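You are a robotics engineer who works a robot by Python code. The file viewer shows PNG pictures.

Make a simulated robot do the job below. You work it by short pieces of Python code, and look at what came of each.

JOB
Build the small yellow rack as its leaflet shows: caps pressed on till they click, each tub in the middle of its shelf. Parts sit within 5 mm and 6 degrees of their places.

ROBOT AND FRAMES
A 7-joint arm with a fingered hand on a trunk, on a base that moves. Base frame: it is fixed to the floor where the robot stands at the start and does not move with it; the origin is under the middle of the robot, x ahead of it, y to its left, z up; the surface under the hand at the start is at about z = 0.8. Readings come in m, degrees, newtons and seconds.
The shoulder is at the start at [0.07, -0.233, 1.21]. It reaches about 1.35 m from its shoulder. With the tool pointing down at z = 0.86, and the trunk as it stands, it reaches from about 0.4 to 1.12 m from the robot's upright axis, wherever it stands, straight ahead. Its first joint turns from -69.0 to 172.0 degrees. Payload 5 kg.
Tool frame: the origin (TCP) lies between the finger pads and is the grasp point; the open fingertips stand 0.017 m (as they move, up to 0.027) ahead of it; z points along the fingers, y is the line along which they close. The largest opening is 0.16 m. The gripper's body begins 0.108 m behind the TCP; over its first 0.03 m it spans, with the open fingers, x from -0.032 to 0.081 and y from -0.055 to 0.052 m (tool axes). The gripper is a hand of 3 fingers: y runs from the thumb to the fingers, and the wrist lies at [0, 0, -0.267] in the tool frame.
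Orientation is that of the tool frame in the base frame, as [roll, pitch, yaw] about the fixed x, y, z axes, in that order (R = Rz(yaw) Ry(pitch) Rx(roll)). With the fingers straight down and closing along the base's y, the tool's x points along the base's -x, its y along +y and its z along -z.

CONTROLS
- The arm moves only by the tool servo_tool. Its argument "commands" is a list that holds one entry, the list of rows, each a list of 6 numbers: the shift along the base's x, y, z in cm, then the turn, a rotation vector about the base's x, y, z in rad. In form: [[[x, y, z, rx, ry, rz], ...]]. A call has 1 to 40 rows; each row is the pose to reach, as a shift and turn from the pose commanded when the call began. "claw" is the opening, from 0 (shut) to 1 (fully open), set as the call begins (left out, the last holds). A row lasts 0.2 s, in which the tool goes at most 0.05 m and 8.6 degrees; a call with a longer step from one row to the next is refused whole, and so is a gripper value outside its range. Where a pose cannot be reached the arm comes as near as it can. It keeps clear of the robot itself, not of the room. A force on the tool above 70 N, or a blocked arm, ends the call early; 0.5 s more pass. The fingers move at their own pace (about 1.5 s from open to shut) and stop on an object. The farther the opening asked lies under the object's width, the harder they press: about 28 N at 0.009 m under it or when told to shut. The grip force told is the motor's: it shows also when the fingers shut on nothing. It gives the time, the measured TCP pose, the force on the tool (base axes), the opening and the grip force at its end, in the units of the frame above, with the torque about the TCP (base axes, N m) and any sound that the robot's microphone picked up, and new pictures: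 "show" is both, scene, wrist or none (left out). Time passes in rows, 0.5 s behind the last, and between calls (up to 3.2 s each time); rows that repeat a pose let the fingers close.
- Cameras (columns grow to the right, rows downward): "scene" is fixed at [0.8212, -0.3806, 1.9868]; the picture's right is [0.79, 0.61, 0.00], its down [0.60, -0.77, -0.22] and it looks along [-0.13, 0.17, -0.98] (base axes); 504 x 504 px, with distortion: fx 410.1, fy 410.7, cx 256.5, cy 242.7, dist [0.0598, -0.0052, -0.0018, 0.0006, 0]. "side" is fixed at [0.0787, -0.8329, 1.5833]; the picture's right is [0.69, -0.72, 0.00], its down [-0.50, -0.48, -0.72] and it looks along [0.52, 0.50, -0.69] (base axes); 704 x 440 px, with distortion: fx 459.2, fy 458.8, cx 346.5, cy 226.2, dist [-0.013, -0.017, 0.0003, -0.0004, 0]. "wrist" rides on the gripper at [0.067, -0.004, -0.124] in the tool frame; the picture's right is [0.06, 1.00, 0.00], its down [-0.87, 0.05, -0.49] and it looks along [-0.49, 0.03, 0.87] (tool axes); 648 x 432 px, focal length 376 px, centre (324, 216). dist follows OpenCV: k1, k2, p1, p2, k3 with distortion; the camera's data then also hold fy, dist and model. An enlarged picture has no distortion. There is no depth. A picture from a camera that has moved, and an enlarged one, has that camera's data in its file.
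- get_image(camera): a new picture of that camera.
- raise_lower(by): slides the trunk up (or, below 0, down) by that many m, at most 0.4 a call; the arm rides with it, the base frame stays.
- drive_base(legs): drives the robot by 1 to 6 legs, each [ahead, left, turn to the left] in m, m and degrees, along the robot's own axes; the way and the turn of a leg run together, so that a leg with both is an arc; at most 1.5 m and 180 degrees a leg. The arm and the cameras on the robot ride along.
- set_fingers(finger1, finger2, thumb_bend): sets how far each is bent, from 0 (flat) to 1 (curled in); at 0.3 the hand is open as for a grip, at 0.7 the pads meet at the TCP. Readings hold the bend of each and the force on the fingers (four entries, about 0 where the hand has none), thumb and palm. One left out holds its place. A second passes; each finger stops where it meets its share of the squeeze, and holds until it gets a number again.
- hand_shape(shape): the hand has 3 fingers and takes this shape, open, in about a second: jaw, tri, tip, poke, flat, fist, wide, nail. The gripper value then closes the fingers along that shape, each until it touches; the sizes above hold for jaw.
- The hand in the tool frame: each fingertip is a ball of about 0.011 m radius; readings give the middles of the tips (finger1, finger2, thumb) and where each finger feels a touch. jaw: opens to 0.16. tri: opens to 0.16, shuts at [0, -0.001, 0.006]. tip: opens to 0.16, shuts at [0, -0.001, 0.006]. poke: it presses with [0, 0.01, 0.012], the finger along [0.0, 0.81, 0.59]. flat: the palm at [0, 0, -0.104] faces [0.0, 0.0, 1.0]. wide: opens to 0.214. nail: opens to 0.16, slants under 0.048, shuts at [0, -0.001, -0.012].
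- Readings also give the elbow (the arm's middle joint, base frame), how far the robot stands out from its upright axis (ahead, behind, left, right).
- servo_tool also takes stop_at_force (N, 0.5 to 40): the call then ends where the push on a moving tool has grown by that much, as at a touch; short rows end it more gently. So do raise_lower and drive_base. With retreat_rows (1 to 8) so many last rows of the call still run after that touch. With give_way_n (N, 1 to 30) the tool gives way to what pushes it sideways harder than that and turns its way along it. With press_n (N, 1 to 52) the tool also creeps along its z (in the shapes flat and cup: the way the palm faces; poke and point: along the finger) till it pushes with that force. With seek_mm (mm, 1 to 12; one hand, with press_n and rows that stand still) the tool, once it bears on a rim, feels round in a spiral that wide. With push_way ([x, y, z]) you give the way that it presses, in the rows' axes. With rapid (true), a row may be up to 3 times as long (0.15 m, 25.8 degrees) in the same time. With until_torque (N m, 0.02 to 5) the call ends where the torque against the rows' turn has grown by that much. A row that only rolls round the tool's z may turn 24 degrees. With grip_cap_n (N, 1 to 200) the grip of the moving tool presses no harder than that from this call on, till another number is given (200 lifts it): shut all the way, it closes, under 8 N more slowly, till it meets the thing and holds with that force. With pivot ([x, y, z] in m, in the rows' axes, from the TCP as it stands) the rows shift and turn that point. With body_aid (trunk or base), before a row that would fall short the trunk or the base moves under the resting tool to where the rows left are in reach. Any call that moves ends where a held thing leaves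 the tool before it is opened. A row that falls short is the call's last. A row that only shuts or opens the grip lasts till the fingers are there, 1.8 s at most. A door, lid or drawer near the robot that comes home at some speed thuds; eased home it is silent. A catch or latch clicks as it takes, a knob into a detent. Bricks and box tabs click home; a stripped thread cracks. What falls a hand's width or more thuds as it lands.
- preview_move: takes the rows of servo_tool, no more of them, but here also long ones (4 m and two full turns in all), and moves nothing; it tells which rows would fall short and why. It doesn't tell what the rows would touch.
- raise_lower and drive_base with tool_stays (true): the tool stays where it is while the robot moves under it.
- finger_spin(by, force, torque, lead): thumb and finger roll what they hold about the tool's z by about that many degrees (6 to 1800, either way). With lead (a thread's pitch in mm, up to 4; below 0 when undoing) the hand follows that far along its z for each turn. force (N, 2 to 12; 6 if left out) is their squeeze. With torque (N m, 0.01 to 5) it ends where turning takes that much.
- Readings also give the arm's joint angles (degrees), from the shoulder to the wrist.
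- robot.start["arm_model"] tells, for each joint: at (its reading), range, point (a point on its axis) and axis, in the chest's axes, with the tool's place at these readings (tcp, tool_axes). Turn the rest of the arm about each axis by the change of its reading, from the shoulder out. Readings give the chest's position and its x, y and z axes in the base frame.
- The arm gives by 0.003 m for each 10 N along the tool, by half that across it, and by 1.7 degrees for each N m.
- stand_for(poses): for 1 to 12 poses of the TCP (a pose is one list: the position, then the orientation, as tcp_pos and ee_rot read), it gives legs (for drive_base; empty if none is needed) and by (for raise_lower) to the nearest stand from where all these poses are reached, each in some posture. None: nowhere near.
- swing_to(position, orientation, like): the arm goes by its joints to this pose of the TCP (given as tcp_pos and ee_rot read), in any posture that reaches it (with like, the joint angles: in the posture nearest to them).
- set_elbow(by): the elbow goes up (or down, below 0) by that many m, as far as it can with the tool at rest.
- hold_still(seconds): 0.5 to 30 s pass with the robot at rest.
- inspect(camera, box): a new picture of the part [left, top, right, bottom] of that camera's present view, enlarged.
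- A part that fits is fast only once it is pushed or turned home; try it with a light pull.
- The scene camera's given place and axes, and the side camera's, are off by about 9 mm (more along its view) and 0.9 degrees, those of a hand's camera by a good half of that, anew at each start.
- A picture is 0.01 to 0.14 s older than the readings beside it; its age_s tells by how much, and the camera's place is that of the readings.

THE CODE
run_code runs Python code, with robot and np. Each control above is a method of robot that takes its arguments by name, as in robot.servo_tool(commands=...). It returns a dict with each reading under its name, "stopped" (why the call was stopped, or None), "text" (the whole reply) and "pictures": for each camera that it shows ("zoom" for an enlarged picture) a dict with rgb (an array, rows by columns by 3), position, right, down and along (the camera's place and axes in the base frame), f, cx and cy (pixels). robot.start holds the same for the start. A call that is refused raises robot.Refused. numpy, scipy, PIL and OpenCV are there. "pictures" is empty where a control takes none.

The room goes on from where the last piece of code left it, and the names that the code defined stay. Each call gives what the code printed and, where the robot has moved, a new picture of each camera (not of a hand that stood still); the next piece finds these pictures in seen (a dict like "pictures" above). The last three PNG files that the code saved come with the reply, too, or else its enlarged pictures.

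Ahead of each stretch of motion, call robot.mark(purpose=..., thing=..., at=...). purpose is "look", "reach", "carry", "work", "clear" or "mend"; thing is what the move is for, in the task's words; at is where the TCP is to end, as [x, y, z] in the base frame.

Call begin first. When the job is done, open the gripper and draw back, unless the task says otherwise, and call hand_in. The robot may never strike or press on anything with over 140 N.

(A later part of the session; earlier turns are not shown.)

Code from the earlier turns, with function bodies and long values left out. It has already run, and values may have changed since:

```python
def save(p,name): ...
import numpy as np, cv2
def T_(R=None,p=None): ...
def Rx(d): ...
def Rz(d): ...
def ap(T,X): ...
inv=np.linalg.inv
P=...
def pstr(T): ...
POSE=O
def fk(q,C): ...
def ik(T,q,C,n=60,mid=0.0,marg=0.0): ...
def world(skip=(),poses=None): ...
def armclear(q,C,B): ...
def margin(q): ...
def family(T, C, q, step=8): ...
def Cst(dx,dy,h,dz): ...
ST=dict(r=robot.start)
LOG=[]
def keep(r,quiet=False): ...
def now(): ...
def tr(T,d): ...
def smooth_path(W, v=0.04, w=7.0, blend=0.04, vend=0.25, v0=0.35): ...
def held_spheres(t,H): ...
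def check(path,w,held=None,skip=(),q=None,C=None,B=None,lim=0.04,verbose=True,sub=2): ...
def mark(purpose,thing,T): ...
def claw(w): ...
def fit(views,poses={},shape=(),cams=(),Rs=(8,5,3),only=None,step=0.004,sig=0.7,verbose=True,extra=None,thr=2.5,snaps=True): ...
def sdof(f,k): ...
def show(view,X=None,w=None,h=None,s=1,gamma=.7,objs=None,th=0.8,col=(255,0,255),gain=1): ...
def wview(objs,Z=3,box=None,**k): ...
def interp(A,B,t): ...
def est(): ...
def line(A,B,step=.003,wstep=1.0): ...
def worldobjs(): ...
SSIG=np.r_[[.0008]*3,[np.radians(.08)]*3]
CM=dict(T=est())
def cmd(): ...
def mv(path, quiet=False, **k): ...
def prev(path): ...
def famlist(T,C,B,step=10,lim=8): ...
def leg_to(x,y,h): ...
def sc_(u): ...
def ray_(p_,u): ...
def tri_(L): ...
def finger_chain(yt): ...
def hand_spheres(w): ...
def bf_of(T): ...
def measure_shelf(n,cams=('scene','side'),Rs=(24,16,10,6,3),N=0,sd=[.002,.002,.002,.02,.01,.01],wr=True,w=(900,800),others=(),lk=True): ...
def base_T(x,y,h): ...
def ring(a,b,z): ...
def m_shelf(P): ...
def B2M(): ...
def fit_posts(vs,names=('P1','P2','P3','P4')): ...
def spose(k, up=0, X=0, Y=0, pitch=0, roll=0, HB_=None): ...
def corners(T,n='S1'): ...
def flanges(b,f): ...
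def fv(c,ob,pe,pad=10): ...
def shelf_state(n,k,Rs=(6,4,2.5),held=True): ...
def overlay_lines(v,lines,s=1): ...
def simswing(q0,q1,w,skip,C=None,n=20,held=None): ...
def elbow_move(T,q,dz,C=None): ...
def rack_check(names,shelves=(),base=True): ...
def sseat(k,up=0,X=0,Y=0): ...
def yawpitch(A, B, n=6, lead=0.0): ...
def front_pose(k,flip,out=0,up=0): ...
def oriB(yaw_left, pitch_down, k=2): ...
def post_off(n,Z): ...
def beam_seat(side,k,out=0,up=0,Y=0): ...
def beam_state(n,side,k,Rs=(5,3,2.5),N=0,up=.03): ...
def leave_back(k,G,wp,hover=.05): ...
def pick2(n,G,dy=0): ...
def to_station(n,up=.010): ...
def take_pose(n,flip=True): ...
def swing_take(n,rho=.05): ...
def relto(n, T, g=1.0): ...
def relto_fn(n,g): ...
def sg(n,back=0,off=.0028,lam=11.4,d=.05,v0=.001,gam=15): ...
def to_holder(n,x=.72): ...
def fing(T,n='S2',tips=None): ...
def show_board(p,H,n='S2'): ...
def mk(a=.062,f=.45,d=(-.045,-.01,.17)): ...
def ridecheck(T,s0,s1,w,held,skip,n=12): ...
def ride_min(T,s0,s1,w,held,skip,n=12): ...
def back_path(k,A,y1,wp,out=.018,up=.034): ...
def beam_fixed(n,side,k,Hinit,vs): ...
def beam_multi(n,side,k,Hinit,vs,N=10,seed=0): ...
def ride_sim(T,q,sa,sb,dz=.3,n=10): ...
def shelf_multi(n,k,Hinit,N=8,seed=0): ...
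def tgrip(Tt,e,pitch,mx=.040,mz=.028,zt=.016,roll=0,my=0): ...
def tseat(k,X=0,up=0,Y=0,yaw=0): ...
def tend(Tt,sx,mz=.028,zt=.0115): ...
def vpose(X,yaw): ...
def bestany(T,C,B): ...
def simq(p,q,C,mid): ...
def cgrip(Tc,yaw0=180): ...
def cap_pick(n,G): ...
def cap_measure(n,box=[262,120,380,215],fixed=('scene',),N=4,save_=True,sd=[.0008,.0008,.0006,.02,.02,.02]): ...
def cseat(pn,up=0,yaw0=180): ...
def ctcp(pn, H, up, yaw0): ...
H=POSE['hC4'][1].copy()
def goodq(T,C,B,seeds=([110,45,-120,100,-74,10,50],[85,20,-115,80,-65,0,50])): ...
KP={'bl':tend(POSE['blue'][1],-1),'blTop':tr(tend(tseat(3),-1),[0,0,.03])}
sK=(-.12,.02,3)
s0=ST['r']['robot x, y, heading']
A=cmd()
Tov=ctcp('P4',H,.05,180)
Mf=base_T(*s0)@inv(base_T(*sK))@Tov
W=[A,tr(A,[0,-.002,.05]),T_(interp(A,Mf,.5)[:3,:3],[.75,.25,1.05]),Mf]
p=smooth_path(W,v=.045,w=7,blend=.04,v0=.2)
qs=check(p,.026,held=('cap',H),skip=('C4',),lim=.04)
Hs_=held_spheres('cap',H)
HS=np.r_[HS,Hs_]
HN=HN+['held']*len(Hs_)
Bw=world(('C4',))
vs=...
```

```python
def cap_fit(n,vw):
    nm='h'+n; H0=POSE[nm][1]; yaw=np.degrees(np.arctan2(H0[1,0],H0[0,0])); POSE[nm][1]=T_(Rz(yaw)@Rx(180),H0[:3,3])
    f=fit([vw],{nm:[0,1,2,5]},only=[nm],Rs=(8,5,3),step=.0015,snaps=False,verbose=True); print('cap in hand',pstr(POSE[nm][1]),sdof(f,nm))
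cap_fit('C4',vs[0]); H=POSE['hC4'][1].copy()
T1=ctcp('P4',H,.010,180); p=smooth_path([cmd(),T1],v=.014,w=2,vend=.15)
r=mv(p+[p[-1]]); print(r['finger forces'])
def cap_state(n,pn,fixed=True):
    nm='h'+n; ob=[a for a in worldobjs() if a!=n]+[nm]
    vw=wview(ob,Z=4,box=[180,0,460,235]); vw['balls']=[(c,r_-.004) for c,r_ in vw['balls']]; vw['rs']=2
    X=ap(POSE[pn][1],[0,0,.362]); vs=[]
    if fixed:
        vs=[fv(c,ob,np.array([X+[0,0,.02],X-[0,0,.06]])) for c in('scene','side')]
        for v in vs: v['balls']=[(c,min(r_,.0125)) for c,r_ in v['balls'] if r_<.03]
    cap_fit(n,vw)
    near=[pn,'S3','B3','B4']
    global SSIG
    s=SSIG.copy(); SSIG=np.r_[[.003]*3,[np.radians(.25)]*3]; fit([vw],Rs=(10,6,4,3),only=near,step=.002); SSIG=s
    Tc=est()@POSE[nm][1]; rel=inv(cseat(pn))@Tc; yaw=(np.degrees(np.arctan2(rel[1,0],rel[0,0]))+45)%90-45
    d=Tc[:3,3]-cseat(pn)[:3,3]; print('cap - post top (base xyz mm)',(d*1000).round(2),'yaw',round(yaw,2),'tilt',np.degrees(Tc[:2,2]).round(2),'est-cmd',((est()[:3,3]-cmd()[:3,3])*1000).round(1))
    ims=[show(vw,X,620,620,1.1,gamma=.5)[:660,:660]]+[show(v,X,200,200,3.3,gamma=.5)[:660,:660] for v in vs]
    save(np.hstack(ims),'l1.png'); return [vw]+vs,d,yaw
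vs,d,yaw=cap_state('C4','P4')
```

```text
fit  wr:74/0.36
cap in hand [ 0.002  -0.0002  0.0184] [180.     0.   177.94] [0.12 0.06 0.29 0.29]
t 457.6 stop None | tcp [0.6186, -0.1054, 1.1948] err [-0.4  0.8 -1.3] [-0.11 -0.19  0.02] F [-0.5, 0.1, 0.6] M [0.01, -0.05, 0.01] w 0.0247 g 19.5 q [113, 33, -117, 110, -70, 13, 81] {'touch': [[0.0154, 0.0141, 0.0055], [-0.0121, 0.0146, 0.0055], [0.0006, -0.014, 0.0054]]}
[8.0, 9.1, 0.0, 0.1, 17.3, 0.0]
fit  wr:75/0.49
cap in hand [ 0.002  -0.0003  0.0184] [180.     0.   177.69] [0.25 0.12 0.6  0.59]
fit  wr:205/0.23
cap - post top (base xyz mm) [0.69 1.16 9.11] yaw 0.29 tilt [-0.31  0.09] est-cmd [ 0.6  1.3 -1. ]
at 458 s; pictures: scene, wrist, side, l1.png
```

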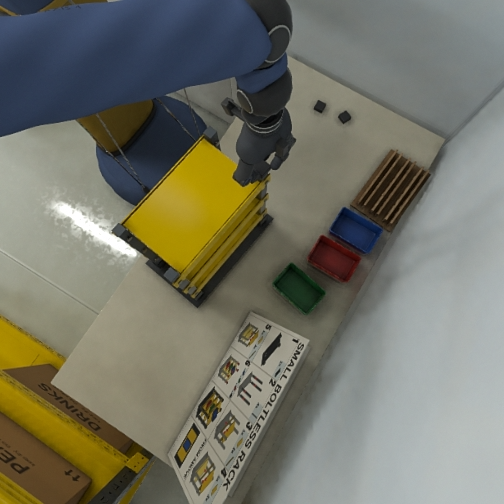

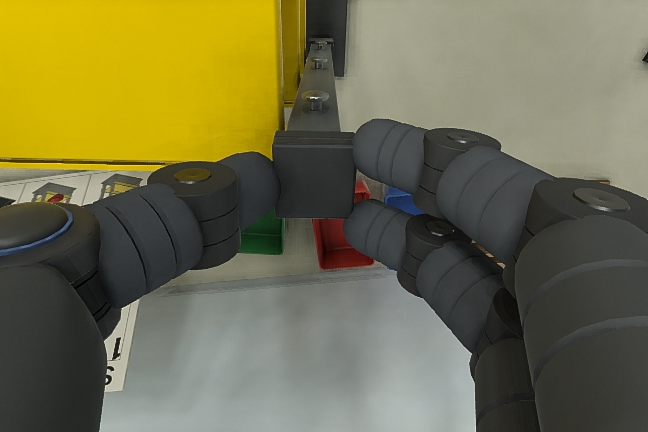

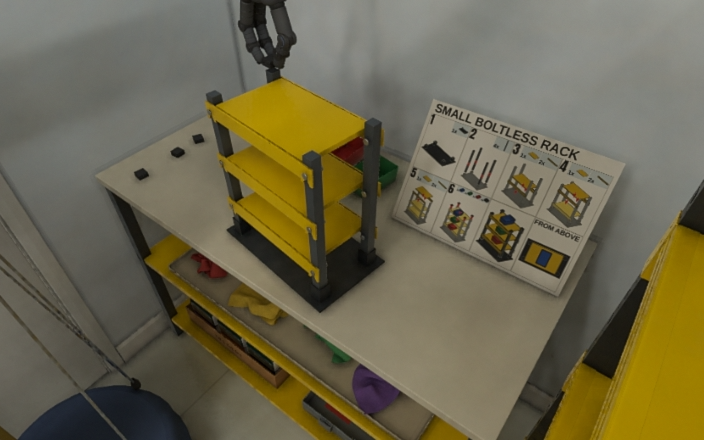

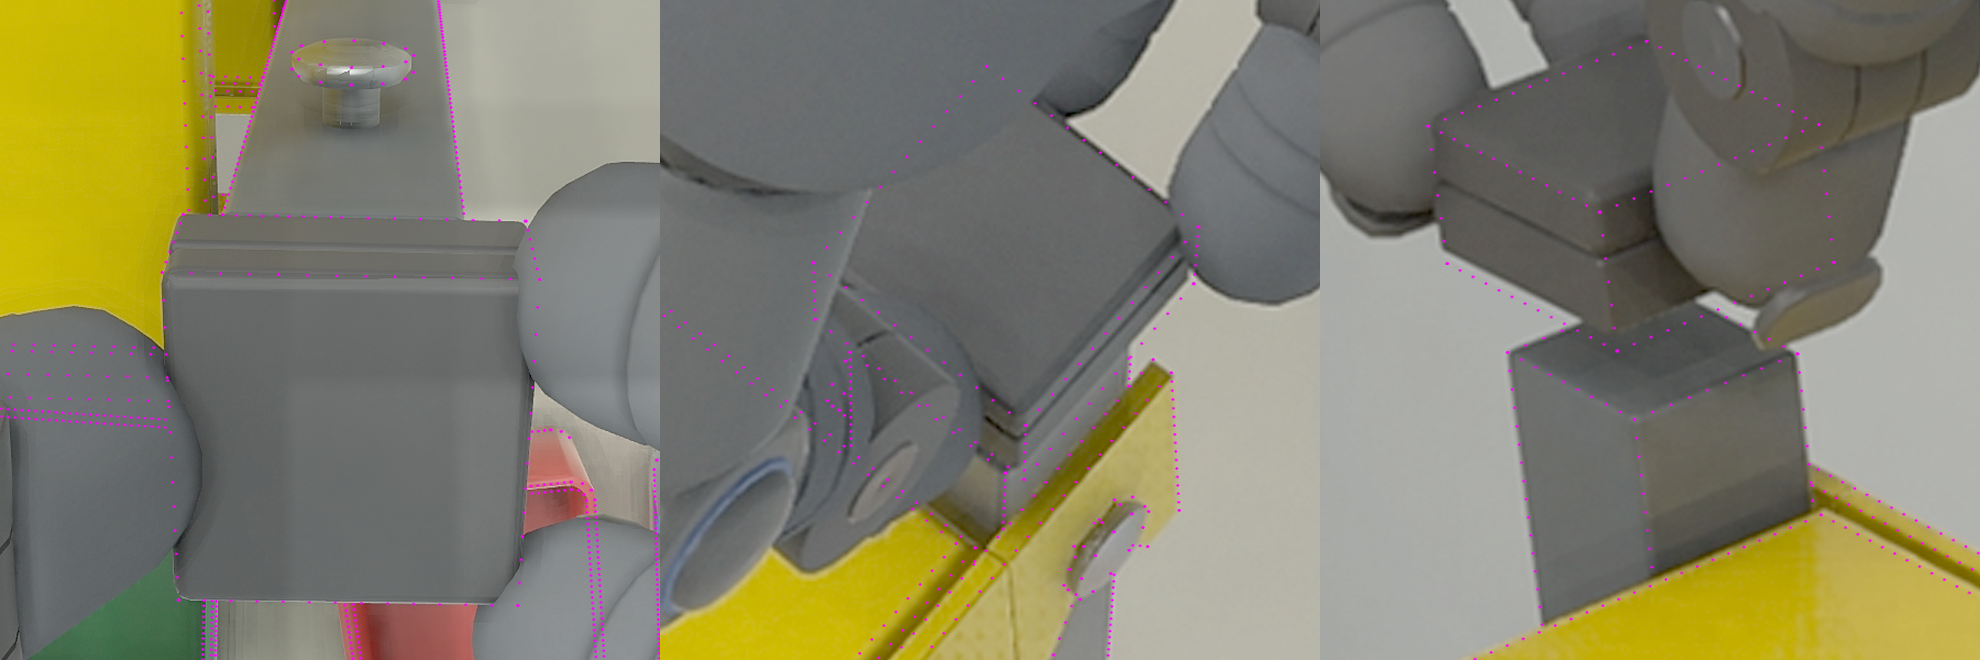

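```python
def cap_joint(n,pn,vs,shape=()):
    nm='h'+n; global SSIG
    s=SSIG.copy(); SSIG=np.r_[[.002]*3,[np.radians(.2)]*3]
    f=fit(vs,{nm:[0,1,2,5]},shape=shape,only=[nm,pn,'S3','B3','B4'],Rs=(8,5,3,2.5),step=.0012); SSIG=s
    Tc=est()@POSE[nm][1]; rel=inv(cseat(pn))@Tc; yaw=(np.degrees(np.arctan2(rel[1,0],rel[0,0]))+45)%90-45
    d=Tc[:3,3]-cseat(pn)[:3,3]; print('in hand',pstr(POSE[nm][1]),'| cap - post top',(d*1000).round(2),'yaw',round(yaw,2),'est-cmd',((est()[:3,3]-cmd()[:3,3])*1000).round(1),{k:round(P[k],5) for k in shape})
    X=ap(POSE[pn][1],[0,0,.362])
    save(np.hstack([show(vs[0],X,620,620,1.1,gamma=.5)[:660,:660]]+[show(v,X,200,200,3.3,gamma=.5)[:660,:660] for v in vs[1:]]),'l1.png'); return d,yaw
P['ch']=.0138; POSE['hC4'][1][2,3]=.0174
d,yaw=cap_joint('C4','P4',vs,shape=('ch','ca'))
```

```text
fit  wr:426/0.22 sc:436/0.33 si:353/0.36
in hand [ 0.0023 -0.0003  0.017 ] [180.     0.   177.96] | cap - post top [ 0.24  1.14 10.92] yaw 0.02 est-cmd [ 0.5  1.3 -0.5] {'ch': np.float64(0.01376), 'ca': np.float64(0.02828)}
at 458 s; pictures: l1.png
```

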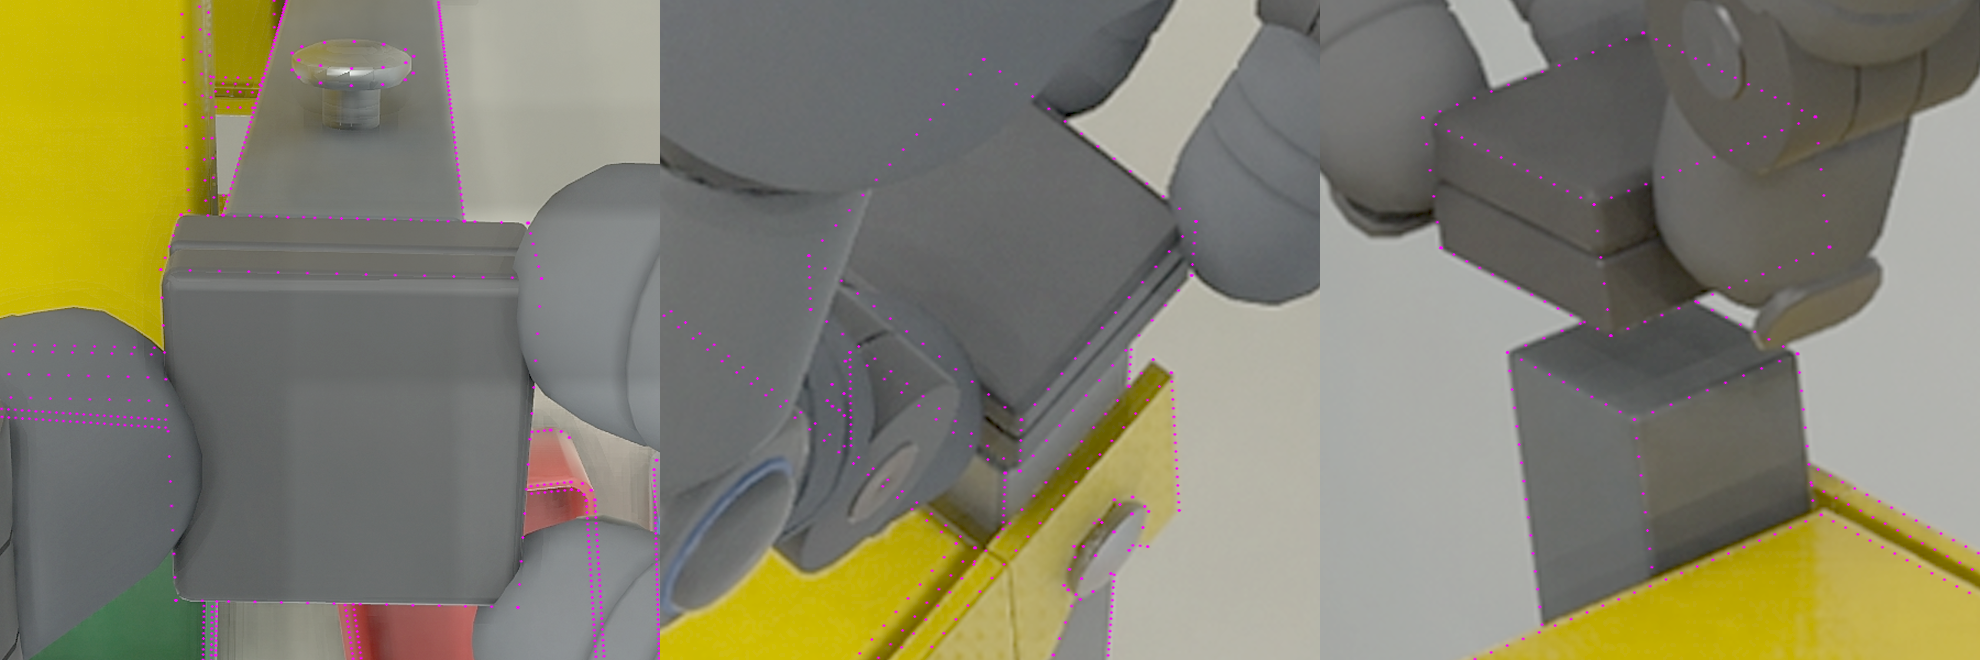

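```python
A=cmd(); T1=tr(A,[-.0002,-.0008,-.0085]); p=line(A,T1,.0025)
r=mv(p+[p[-1]]); vs,_,_=cap_state('C4','P4'); POSE['hC4'][1][2,3]=.017; d,yaw=cap_joint('C4','P4',vs)
```

```text
t 458.7 stop None | tcp [0.6186, -0.1062, 1.1874] err [-0.2  0.8 -0.2] [-0.29  0.12 -0.08] F [-0.9, -0.5, -0.7] M [-0.04, 0.03, 0.0] w 0.0247 g 19.5 q [113, 33, -118, 109, -70, 13, 80] {'touch': [[0.0154, 0.0132, 0.0062], [-0.0123, 0.0149, 0.0061], [-0.0003, -0.0135, 0.0051]]}
fit  wr:74/0.23
cap in hand [ 0.0023 -0.0003  0.0172] [180.     0.   177.94] [0.23 0.1  0.54 0.53]
fit  wr:200/0.23
cap - post top (base xyz mm) [0.59 0.43 2.79] yaw -0.02 tilt [0.04 0.29] est-cmd [1.1 1.4 0. ]
fit  wr:405/0.21 sc:426/0.33 si:331/0.36
in hand [ 0.0024 -0.0003  0.0169] [180.     0.   177.98] | cap - post top [0.23 0.47 3.38] yaw -0.06 est-cmd [0.9 1.4 0.3] {}
at 459 s; pictures: scene, wrist, side, l1.png
```

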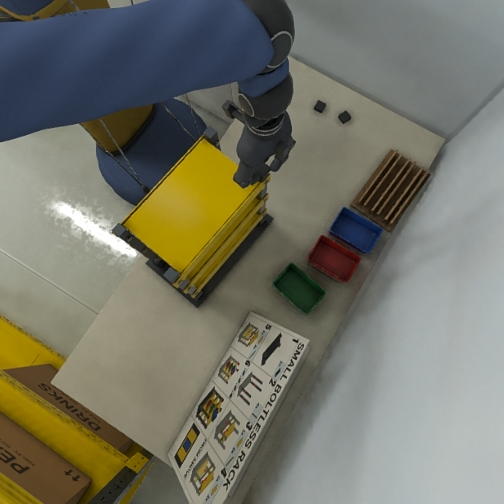

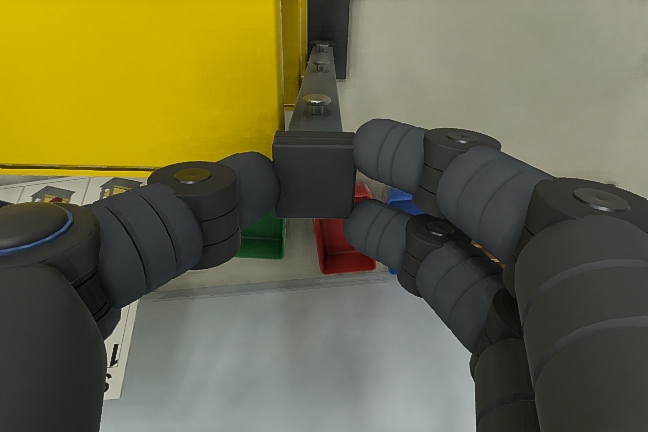

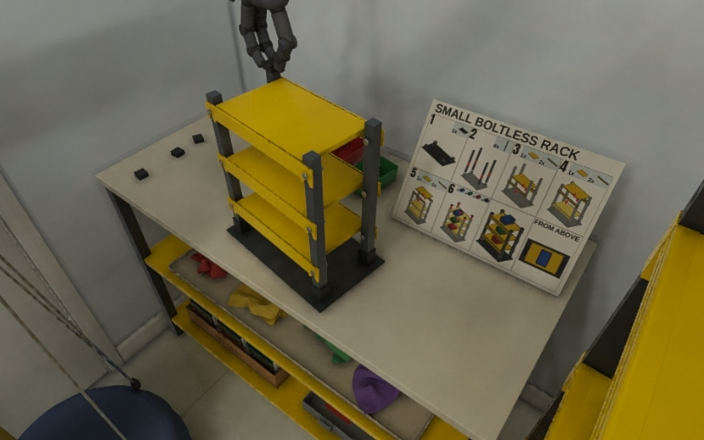

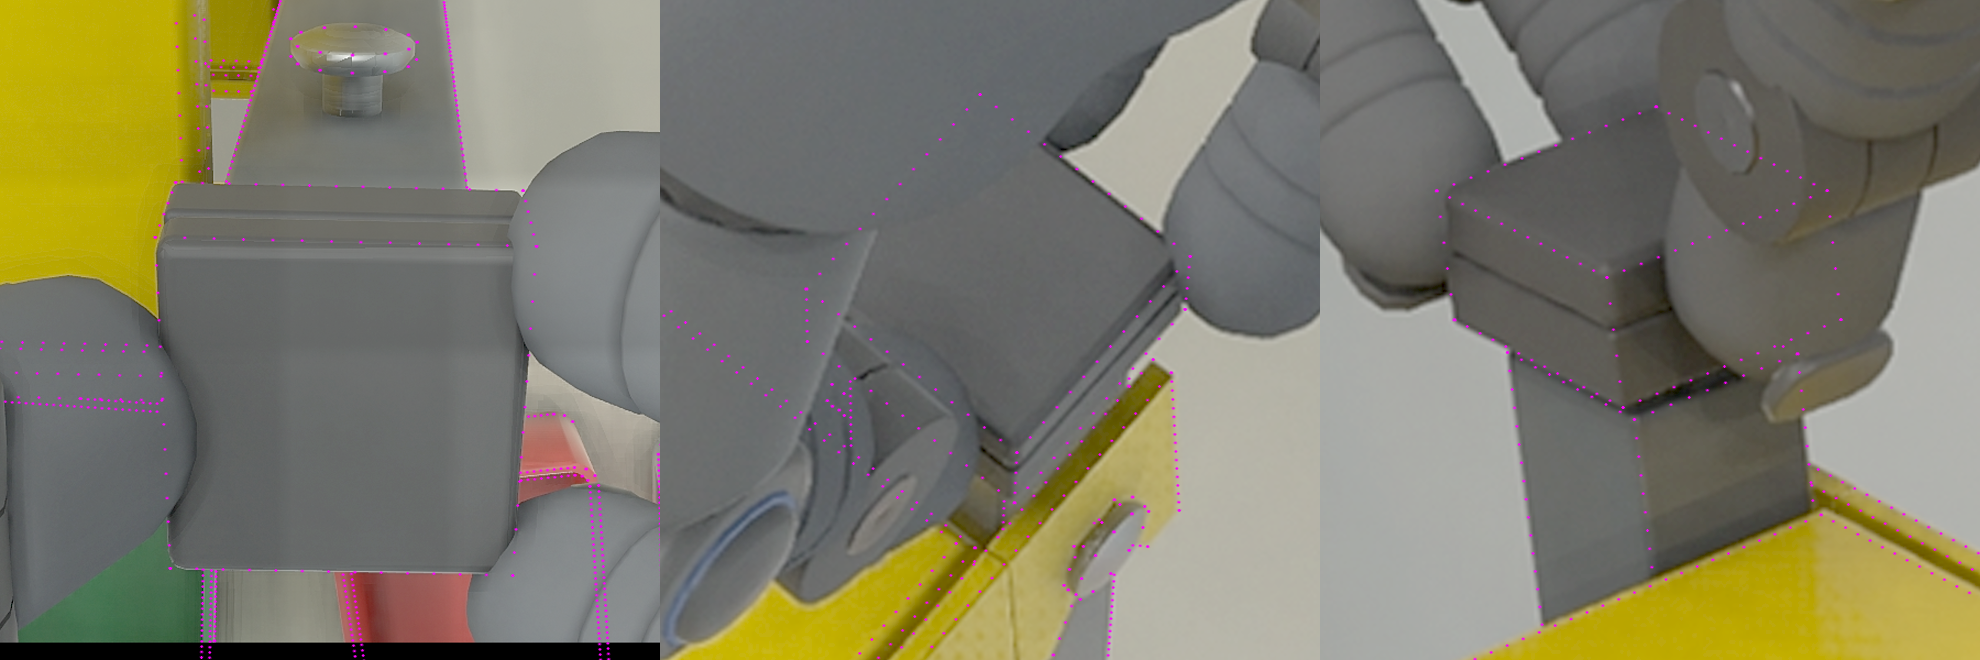

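```python
A=cmd(); B1_=tr(A,[-.0003,-.00045,-.001]); p=[B1_]+line(B1_,tr(B1_,[0,0,-.015]),.0015)
mark('work','cap',p[-1])
r=mv(p,stop_at_force=6); print(r['finger forces'],r['fingertips'],'went',((now()[:3,3]-A[:3,3])*1000).round(1)); print(r['text'][-300:])
vs,_,_=cap_state('C4','P4'); d,yaw=cap_joint('C4','P4',vs)
```

```text
t 461.4 stop stopped in row 11: the force on the tool changed by as much as was asked; the commanded pose now lies on the row's line, as far along as the tool got | tcp [0.6171, -0.1059, 1.1786] err [-1.4  1.6 -0. ] [-0.2   0.01 -0.18] F [0.0, 0.7, 0.8] M [0.04, -0.03, -0.03] w 0.0248 g 28.0 q [112, 33, -118, 110, -70, 12, 81] {'touch': [[0.0144, 0.0137, 0.0054], [-0.0111, 0.0148, 0.0061], [0.0002, -0.0154, 0.0041]], 'heard': 'snap'}
[12.8, 13.1, 0.0, 0.1, 25.6, 0.0] [[0.0151, 0.0203, 0.0044], [-0.0152, 0.0209, 0.0047], [0.0004, -0.0232, 0.0041]] went [-1.7  1.1 -9. ]
 0.609]
chest position: [-0.1124, 0.014, 1.5097]
chest axes: [[0.9989, 0.0462, -0.0048], [-0.0462, 0.9989, 0.0036], [0.005, -0.0033, 1.0]]
heard: snap
stopped in row 11: the force on the tool changed by as much as was asked; the commanded pose now lies on the row's line, as far along as the tool got
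fit  wr:75/0.25
cap in hand [ 0.0023 -0.0005  0.0169] [180.     0.   177.84] [0.22 0.1  0.52 0.53]
fit  wr:193/0.29
cap - post top (base xyz mm) [ 0.   -0.1  -6.78] yaw -0.01 tilt [0.   0.21] est-cmd [ 0.9  1.5 -0.8]
fit  wr:390/0.18 sc:446/1.23 si:286/0.91
in hand [ 0.0023 -0.0005  0.017 ] [180.     0.   178.05] | cap - post top [ 0.42 -0.11 -7.96] yaw -0.26 est-cmd [ 1.2  1.5 -1.9] {}
at 461 s; pictures: scene, wrist, side, l1.png
```

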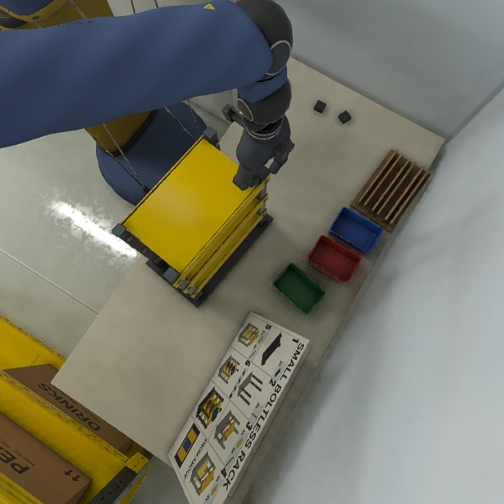

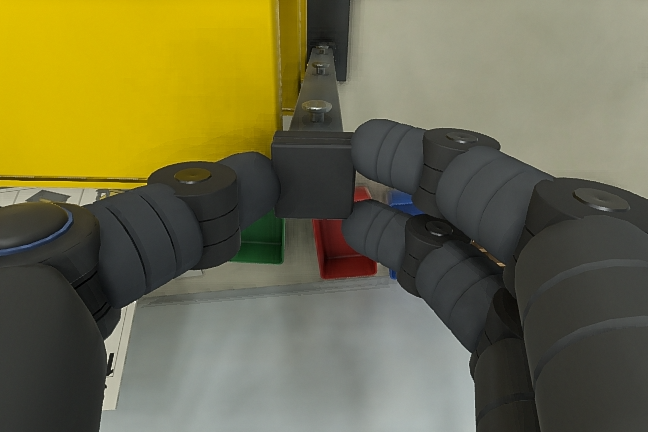

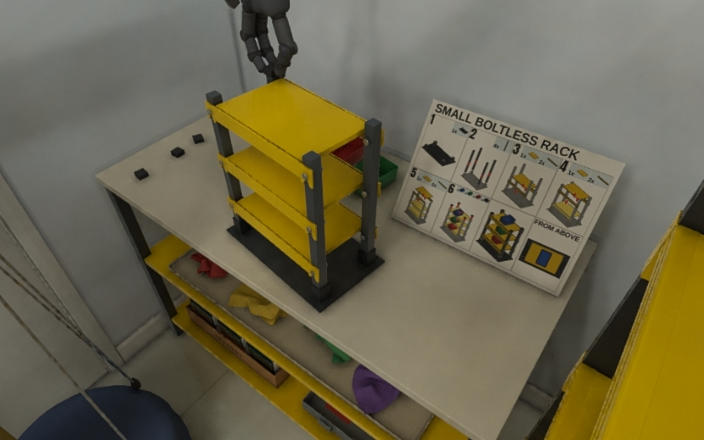

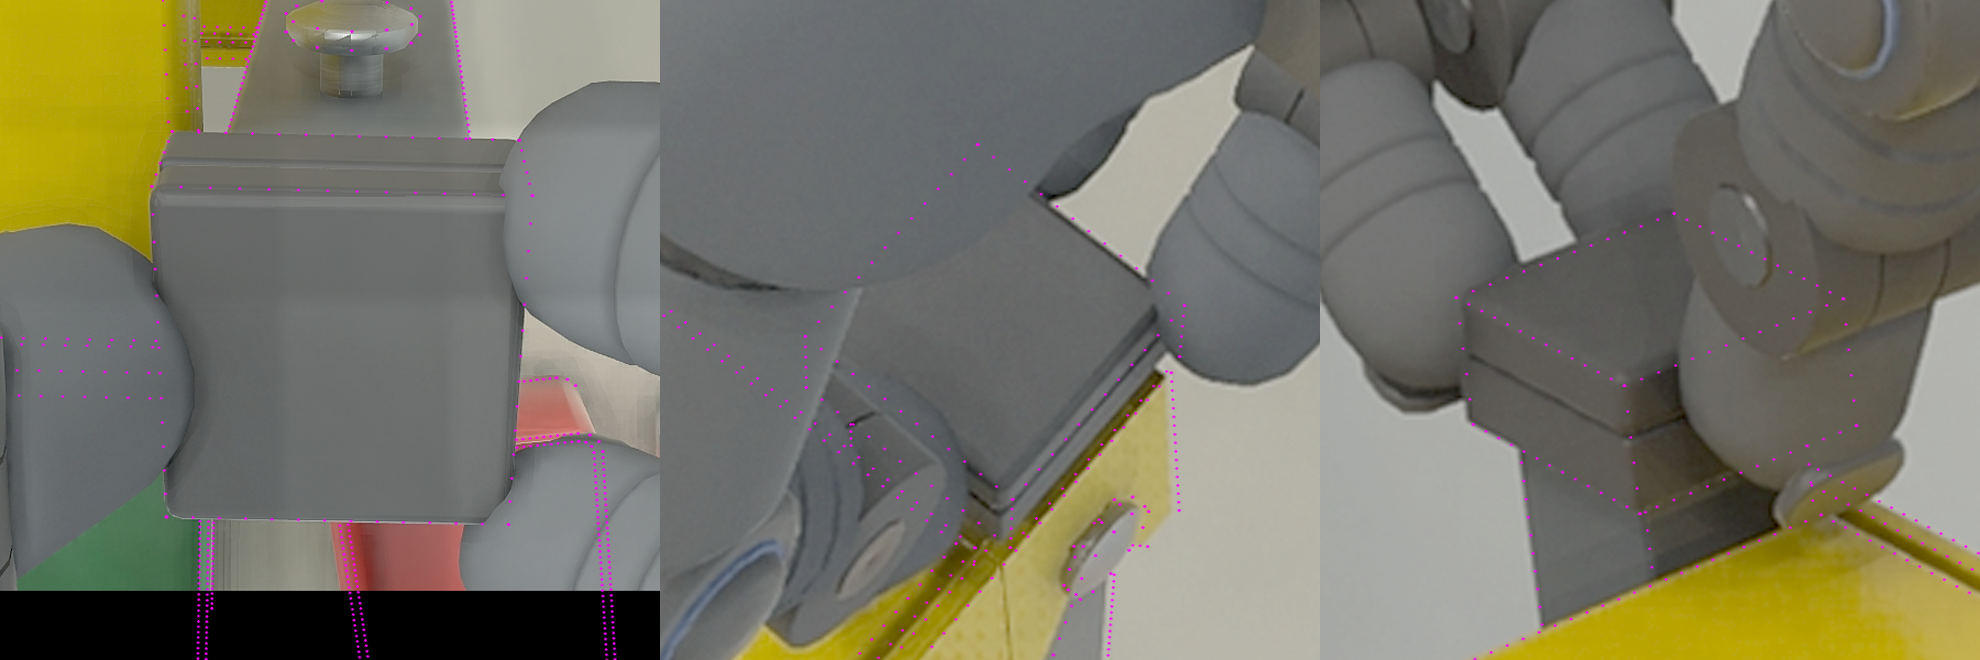

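```python
print([(r_['time_s'],r_['heard']) for r_ in LOG if 'heard' in r_])
A=cmd(); z0=now()[2,3]
p=line(A,tr(A,[0,0,-.007]),.0025)
r=mv(p+[p[-1]]*2); print(r['finger forces'],r['fingertips'],'dz',round((now()[2,3]-z0)*1000,1))
vs,_,_=cap_state('C4','P4'); d,yaw=cap_joint('C4','P4',vs)
```

```text
[(461.4, 'snap')]
t 462.5 stop None | tcp [0.6174, -0.1052, 1.1774] err [-1.1  2.3  5.8] [-0.11 -0.09 -0.08] F [0.3, -0.2, 17.1] M [0.04, 0.05, -0.02] w 0.0256 g 28.1 q [112, 33, -118, 109, -70, 12, 80] {'mean force': [0.3, -0.09, 16.37], 'touch': [[0.0145, 0.013, 0.0046], [-0.0112, 0.0144, 0.0049], [-0.0005, -0.0136, 0.0036]]}
[14.7, 15.1, 0.0, 0.0, 29.9, 0.0] [[0.0151, 0.0203, 0.0044], [-0.0146, 0.0214, 0.0057], [0.0004, -0.0232, 0.0041]] dz -1.2
fit  wr:74/0.21
cap in hand [ 0.0025 -0.0004  0.0156] [180.     0.   177.73] [0.22 0.1  0.52 0.53]
fit  wr:195/0.27
cap - post top (base xyz mm) [ 0.08  0.   -7.13] yaw 0.21 tilt [-0.08  0.04] est-cmd [1.1 1.4 4.5]
fit  wr:394/0.16 sc:442/0.99 si:275/1.03
in hand [ 0.0023 -0.0003  0.0159] [180.     0.   177.93] | cap - post top [ 0.64  0.1  -6.76] yaw 0.0 est-cmd [1.5 1.4 5.2] {}
at 463 s; pictures: scene, wrist, side, l1.png
```

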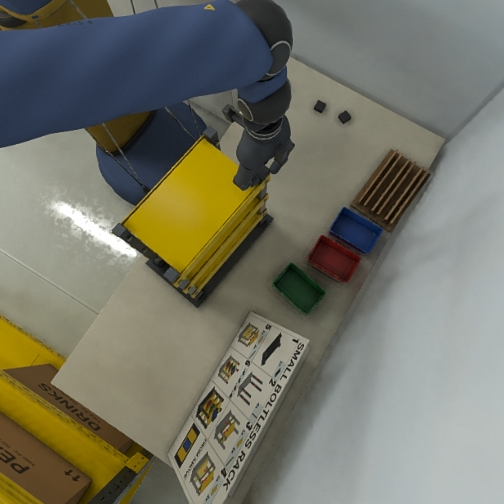

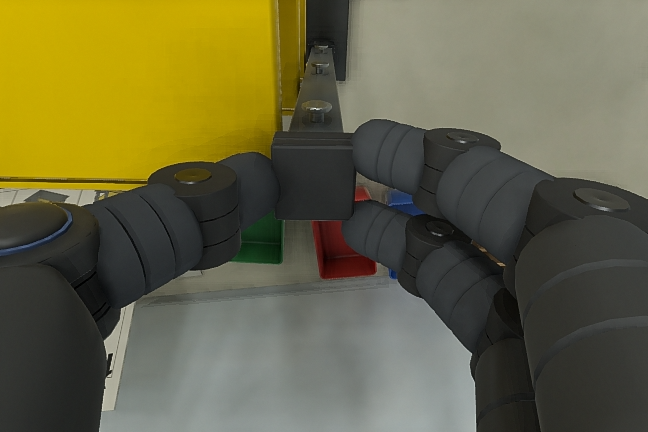

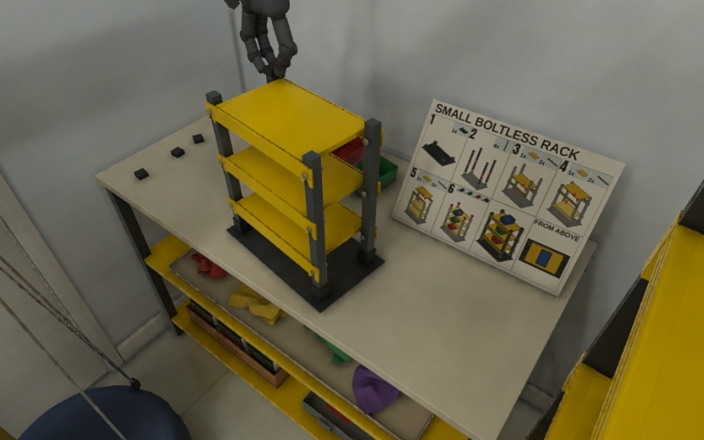

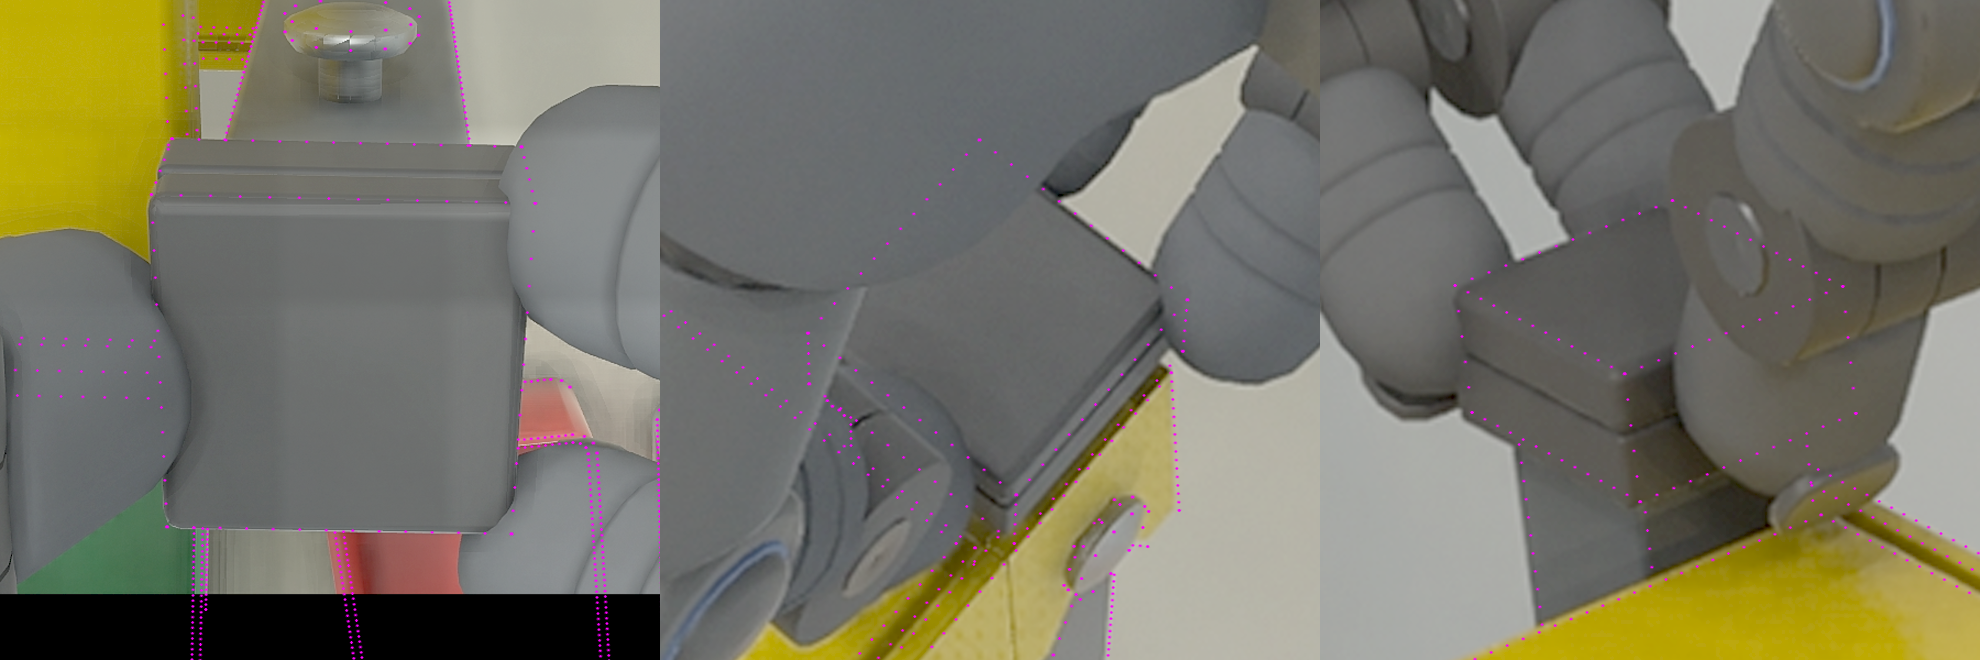

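```python
A2=cmd(); p=line(A2,tr(A,[0,0,.0012]),.003)
r=mv(p+[p[-1]]*3); print(r['finger forces'],r['fingertips'],'dz',round((now()[2,3]-z0)*1000,1))
vs,_,_=cap_state('C4','P4'); d,yaw=cap_joint('C4','P4',vs)
```

```text
t 463.8 stop None | tcp [0.6193, -0.1063, 1.1784] err [ 0.8  1.2 -1.4] [-0.1   0.01 -0.08] F [-0.6, 0.4, -0.2] M [0.06, 0.01, 0.03] w 0.0248 g 19.8 q [112, 33, -118, 109, -70, 12, 80] {'mean force': [-0.01, 0.5, -0.31], 'touch': [[0.0148, 0.0146, 0.0057], [-0.0105, 0.0157, 0.0059], [0.001, -0.014, 0.0039]]}
[9.4, 9.9, 0.0, 0.1, 18.8, 0.1] [[0.0153, 0.0215, 0.0056], [-0.0151, 0.0216, 0.0064], [0.0004, -0.0232, 0.0041]] dz -0.2
fit  wr:75/0.22
cap in hand [ 0.0024 -0.0002  0.017 ] [180.     0.   177.72] [0.22 0.1  0.52 0.53]
fit  wr:193/0.20
cap - post top (base xyz mm) [ 0.12 -0.   -7.54] yaw 0.18 tilt [0.04 0.15] est-cmd [ 1.1  1.3 -2.8]
fit  wr:381/0.17 sc:438/1.10 si:297/1.15
in hand [ 0.0024 -0.0001  0.017 ] [180.    0.  177.8] | cap - post top [ 0.16  0.08 -7.95] yaw 0.1 est-cmd [ 1.1  1.3 -3.2] {}
at 464 s; pictures: scene, wrist, side, l1.png
```

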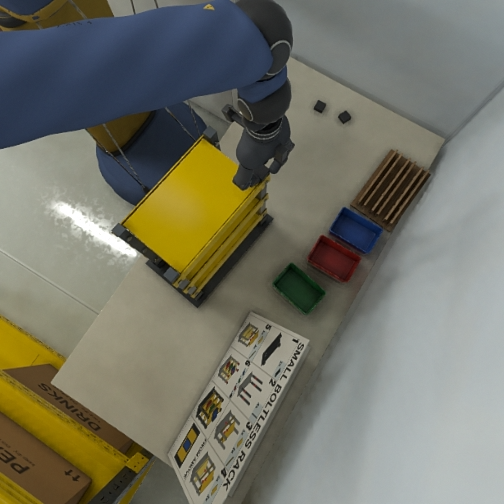

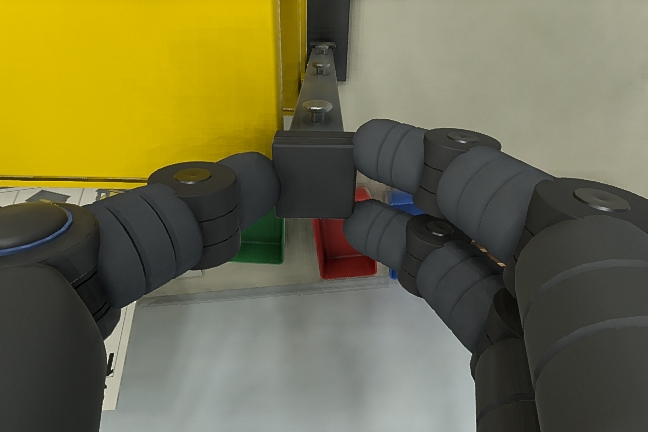

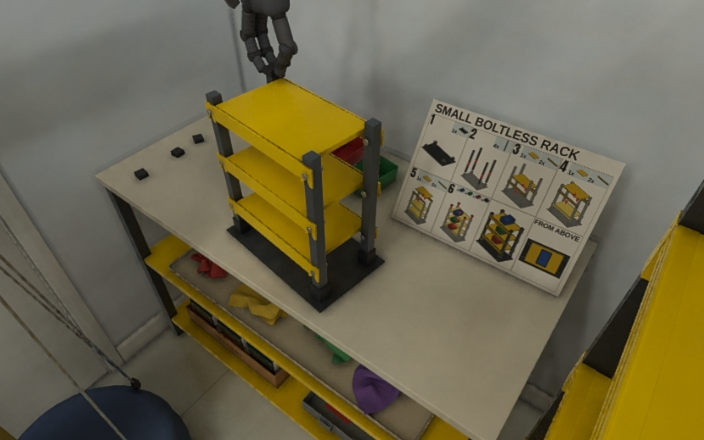

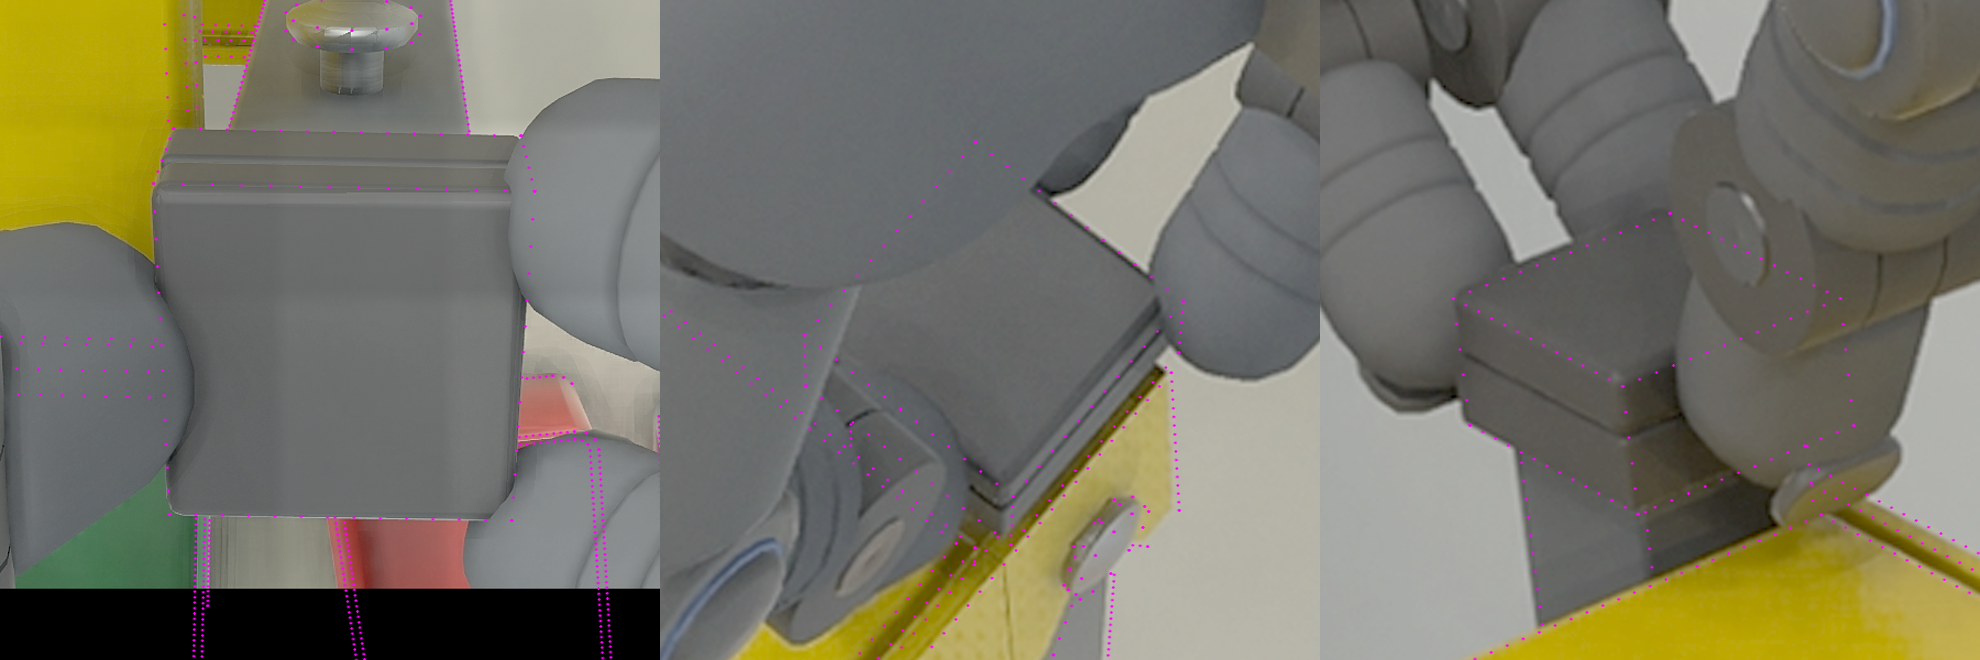

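```python
A2=cmd(); T1=tr(A2,[0,0,.0016])
r=mv([T1]*4); print(r['finger forces'],'dz',round((now()[2,3]-z0)*1000,1))
vs,_,_=cap_state('C4','P4',fixed=False)
```

```text
t 464.9 stop None | tcp [0.6197, -0.106, 1.1786] err [ 1.2  1.5 -2.8] [-0.2   0.01 -0.08] F [0.4, 0.2, -3.4] M [0.05, -0.03, -0.06] w 0.025 g 27.8 q [112, 33, -118, 110, -70, 12, 81] {'mean force': [0.08, 0.29, -3.77], 'touch': [[0.0149, 0.0143, 0.0055], [-0.0115, 0.0152, 0.0063], [0.0002, -0.0136, 0.0045]]}
[12.4, 12.3, 0.0, 0.1, 24.6, 0.0] dz 0.0
fit  wr:75/0.17
cap in hand [ 0.0025 -0.0002  0.0172] [180.     0.   177.49] [0.22 0.1  0.52 0.52]
fit  wr:194/0.20
cap - post top (base xyz mm) [ 0.17  0.04 -7.74] yaw 0.39 tilt [0.04 0.12] est-cmd [ 1.2  1.3 -4.4]
at 465 s; pictures: scene, wrist, side, l1.png
```

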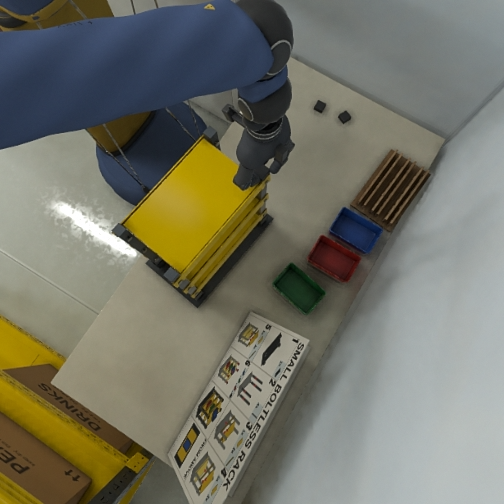

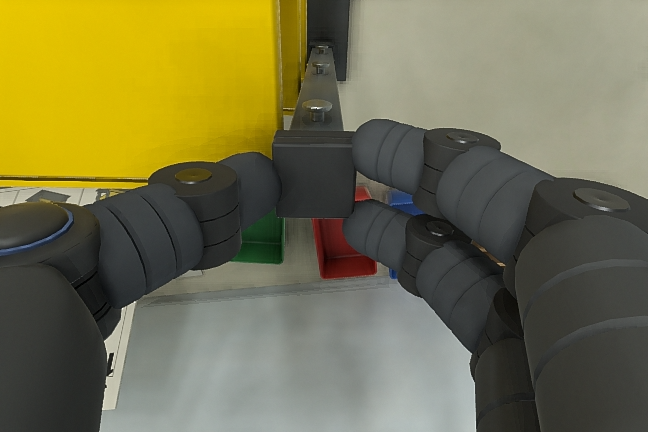

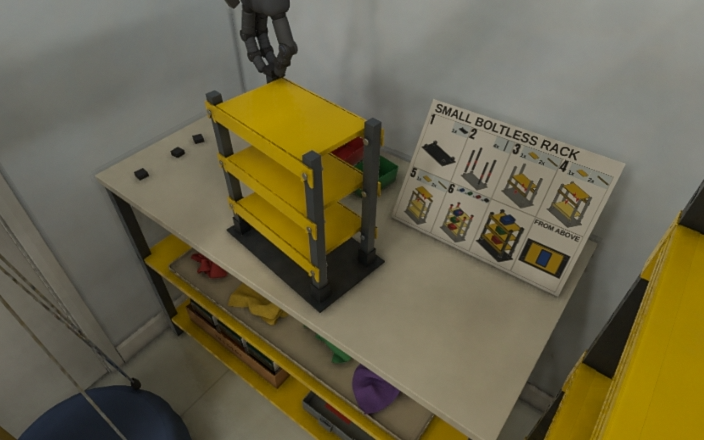

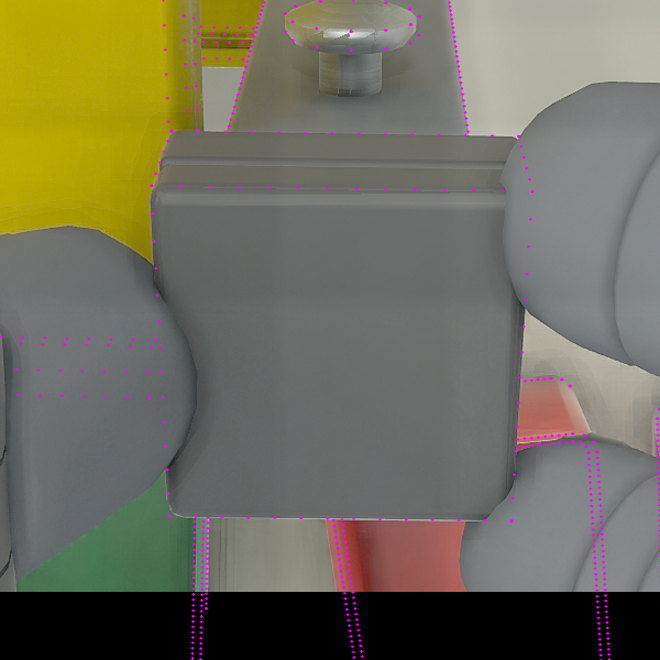

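```python
POSE['C4'][1]=cseat('P4',-.008)
def to_cap(n,yaw0=180):
    A=cmd(); G=cgrip(POSE[n][1],yaw0); Hv=tr(G,[0,0,.022])
    p0=[A]+smooth_path([A,tr(A,[0,0,.028])],v=.02,v0=.3,vend=.9)
    U=tr(A,[0,0,.05]); t=(0.0-A[1,3])/(Hv[1,3]-A[1,3]); Xm=[A[0,3]+(Hv[0,3]-A[0,3])*t,0.0,1.235]
    W=[p0[-1],tr(A,[0,.015,.052]),T_(interp(A,Hv,.45)[:3,:3],Xm),tr(Hv,[0,-.02,.11]),tr(Hv,[0,0,.03]),Hv]
    return p0,smooth_path(W,v=.045,w=7,blend=.03,v0=.5,vend=.12),G
def cap_look(n):
    c0=POSE[n][1].copy(); vw=wview([n],Z=5,box=[255,108,385,205]); vw['balls']=[(c,r_-.004) for c,r_ in vw['balls']]
    vs=[vw]+[fv(c,[n],c0[:3,3]) for c in('scene','side')]
    for v in vs[1:]: v['balls']=[(c,min(r_,.0125) if r_<.03 else r_) for c,r_ in v['balls']]
    global SSIG
    s=SSIG.copy(); SSIG=np.r_[[.002]*3,[np.radians(.1)]*3]; f=fit(vs,{n:'plane'},only=[n],Rs=(16,10,6,3),step=.0015); SSIG=s
    print(pstr(POSE[n][1]),'moved',pstr(inv(c0)@POSE[n][1]),'est-cmd',((est()[:3,3]-cmd()[:3,3])*1000).round(1))
    X=ap(POSE[n][1],[0,0,.007]); save(np.hstack([show(vw,X,600,600,1.1,gamma=.5)[:660,:660]]+[show(v,X,200,200,3.3,gamma=.5)[:660,:660] for v in vs[1:]]),'l1.png')
p0,p1,G=to_cap('C3'); qs=check(p0+p1,.04,lim=.04)
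mark('clear','cap',p0[-1])
r=mv(p0,claw=claw(.040)); print(r['finger forces'])
if not r['stopped'] and max(r['finger forces'])<.6:
    mark('reach','cap',G)
    if prev(p1): r=mv(p1+[p1[-1]]); cap_look('C3')
```

```text
rows 21 ikbad [] margin 11 q7 80.0 103.0 qend [  78.  -12. -116.   59.  -64.    2.   95.] {'finger': '28mm C4@0', 'tip': '5mm C4@0', 'wrist': '78mm left@19'}
t 467.6 stop None | tcp [0.617, -0.1058, 1.2067] err [-1.5  1.7 -2.7] [-0.3   0.02 -0.08] F [-0.7, 0.0, 0.3] M [-0.01, 0.01, -0.02] w 0.0403 g 0.0 q [114, 33, -116, 110, -72, 14, 80] {}
[0.0, 0.0, 0.1, 0.1, 0.0, 0.0]
preview: every row is in reach
t 472.0 stop None | tcp [0.6213, 0.3175, 0.8387] err [-0.  -0.1 -1.7] [0.06 0.19 0.29] F [0.0, 1.0, 0.0] M [0.02, 0.0, 0.03] w 0.0404 g 0.0 q [82, -13, -123, 62, -58, 8, 99] {}
fit  wr:94/0.53 sc:84/0.25 si:66/0.09
[0.621  0.317  0.8004] [  0.     0.   -18.28] moved [-0.0001  0.0001  0.    ] [ 0.    0.   -0.19] est-cmd [ 0.9 -0.3 -1.9]
at 472 s; pictures: scene, wrist, side, l1.png
```

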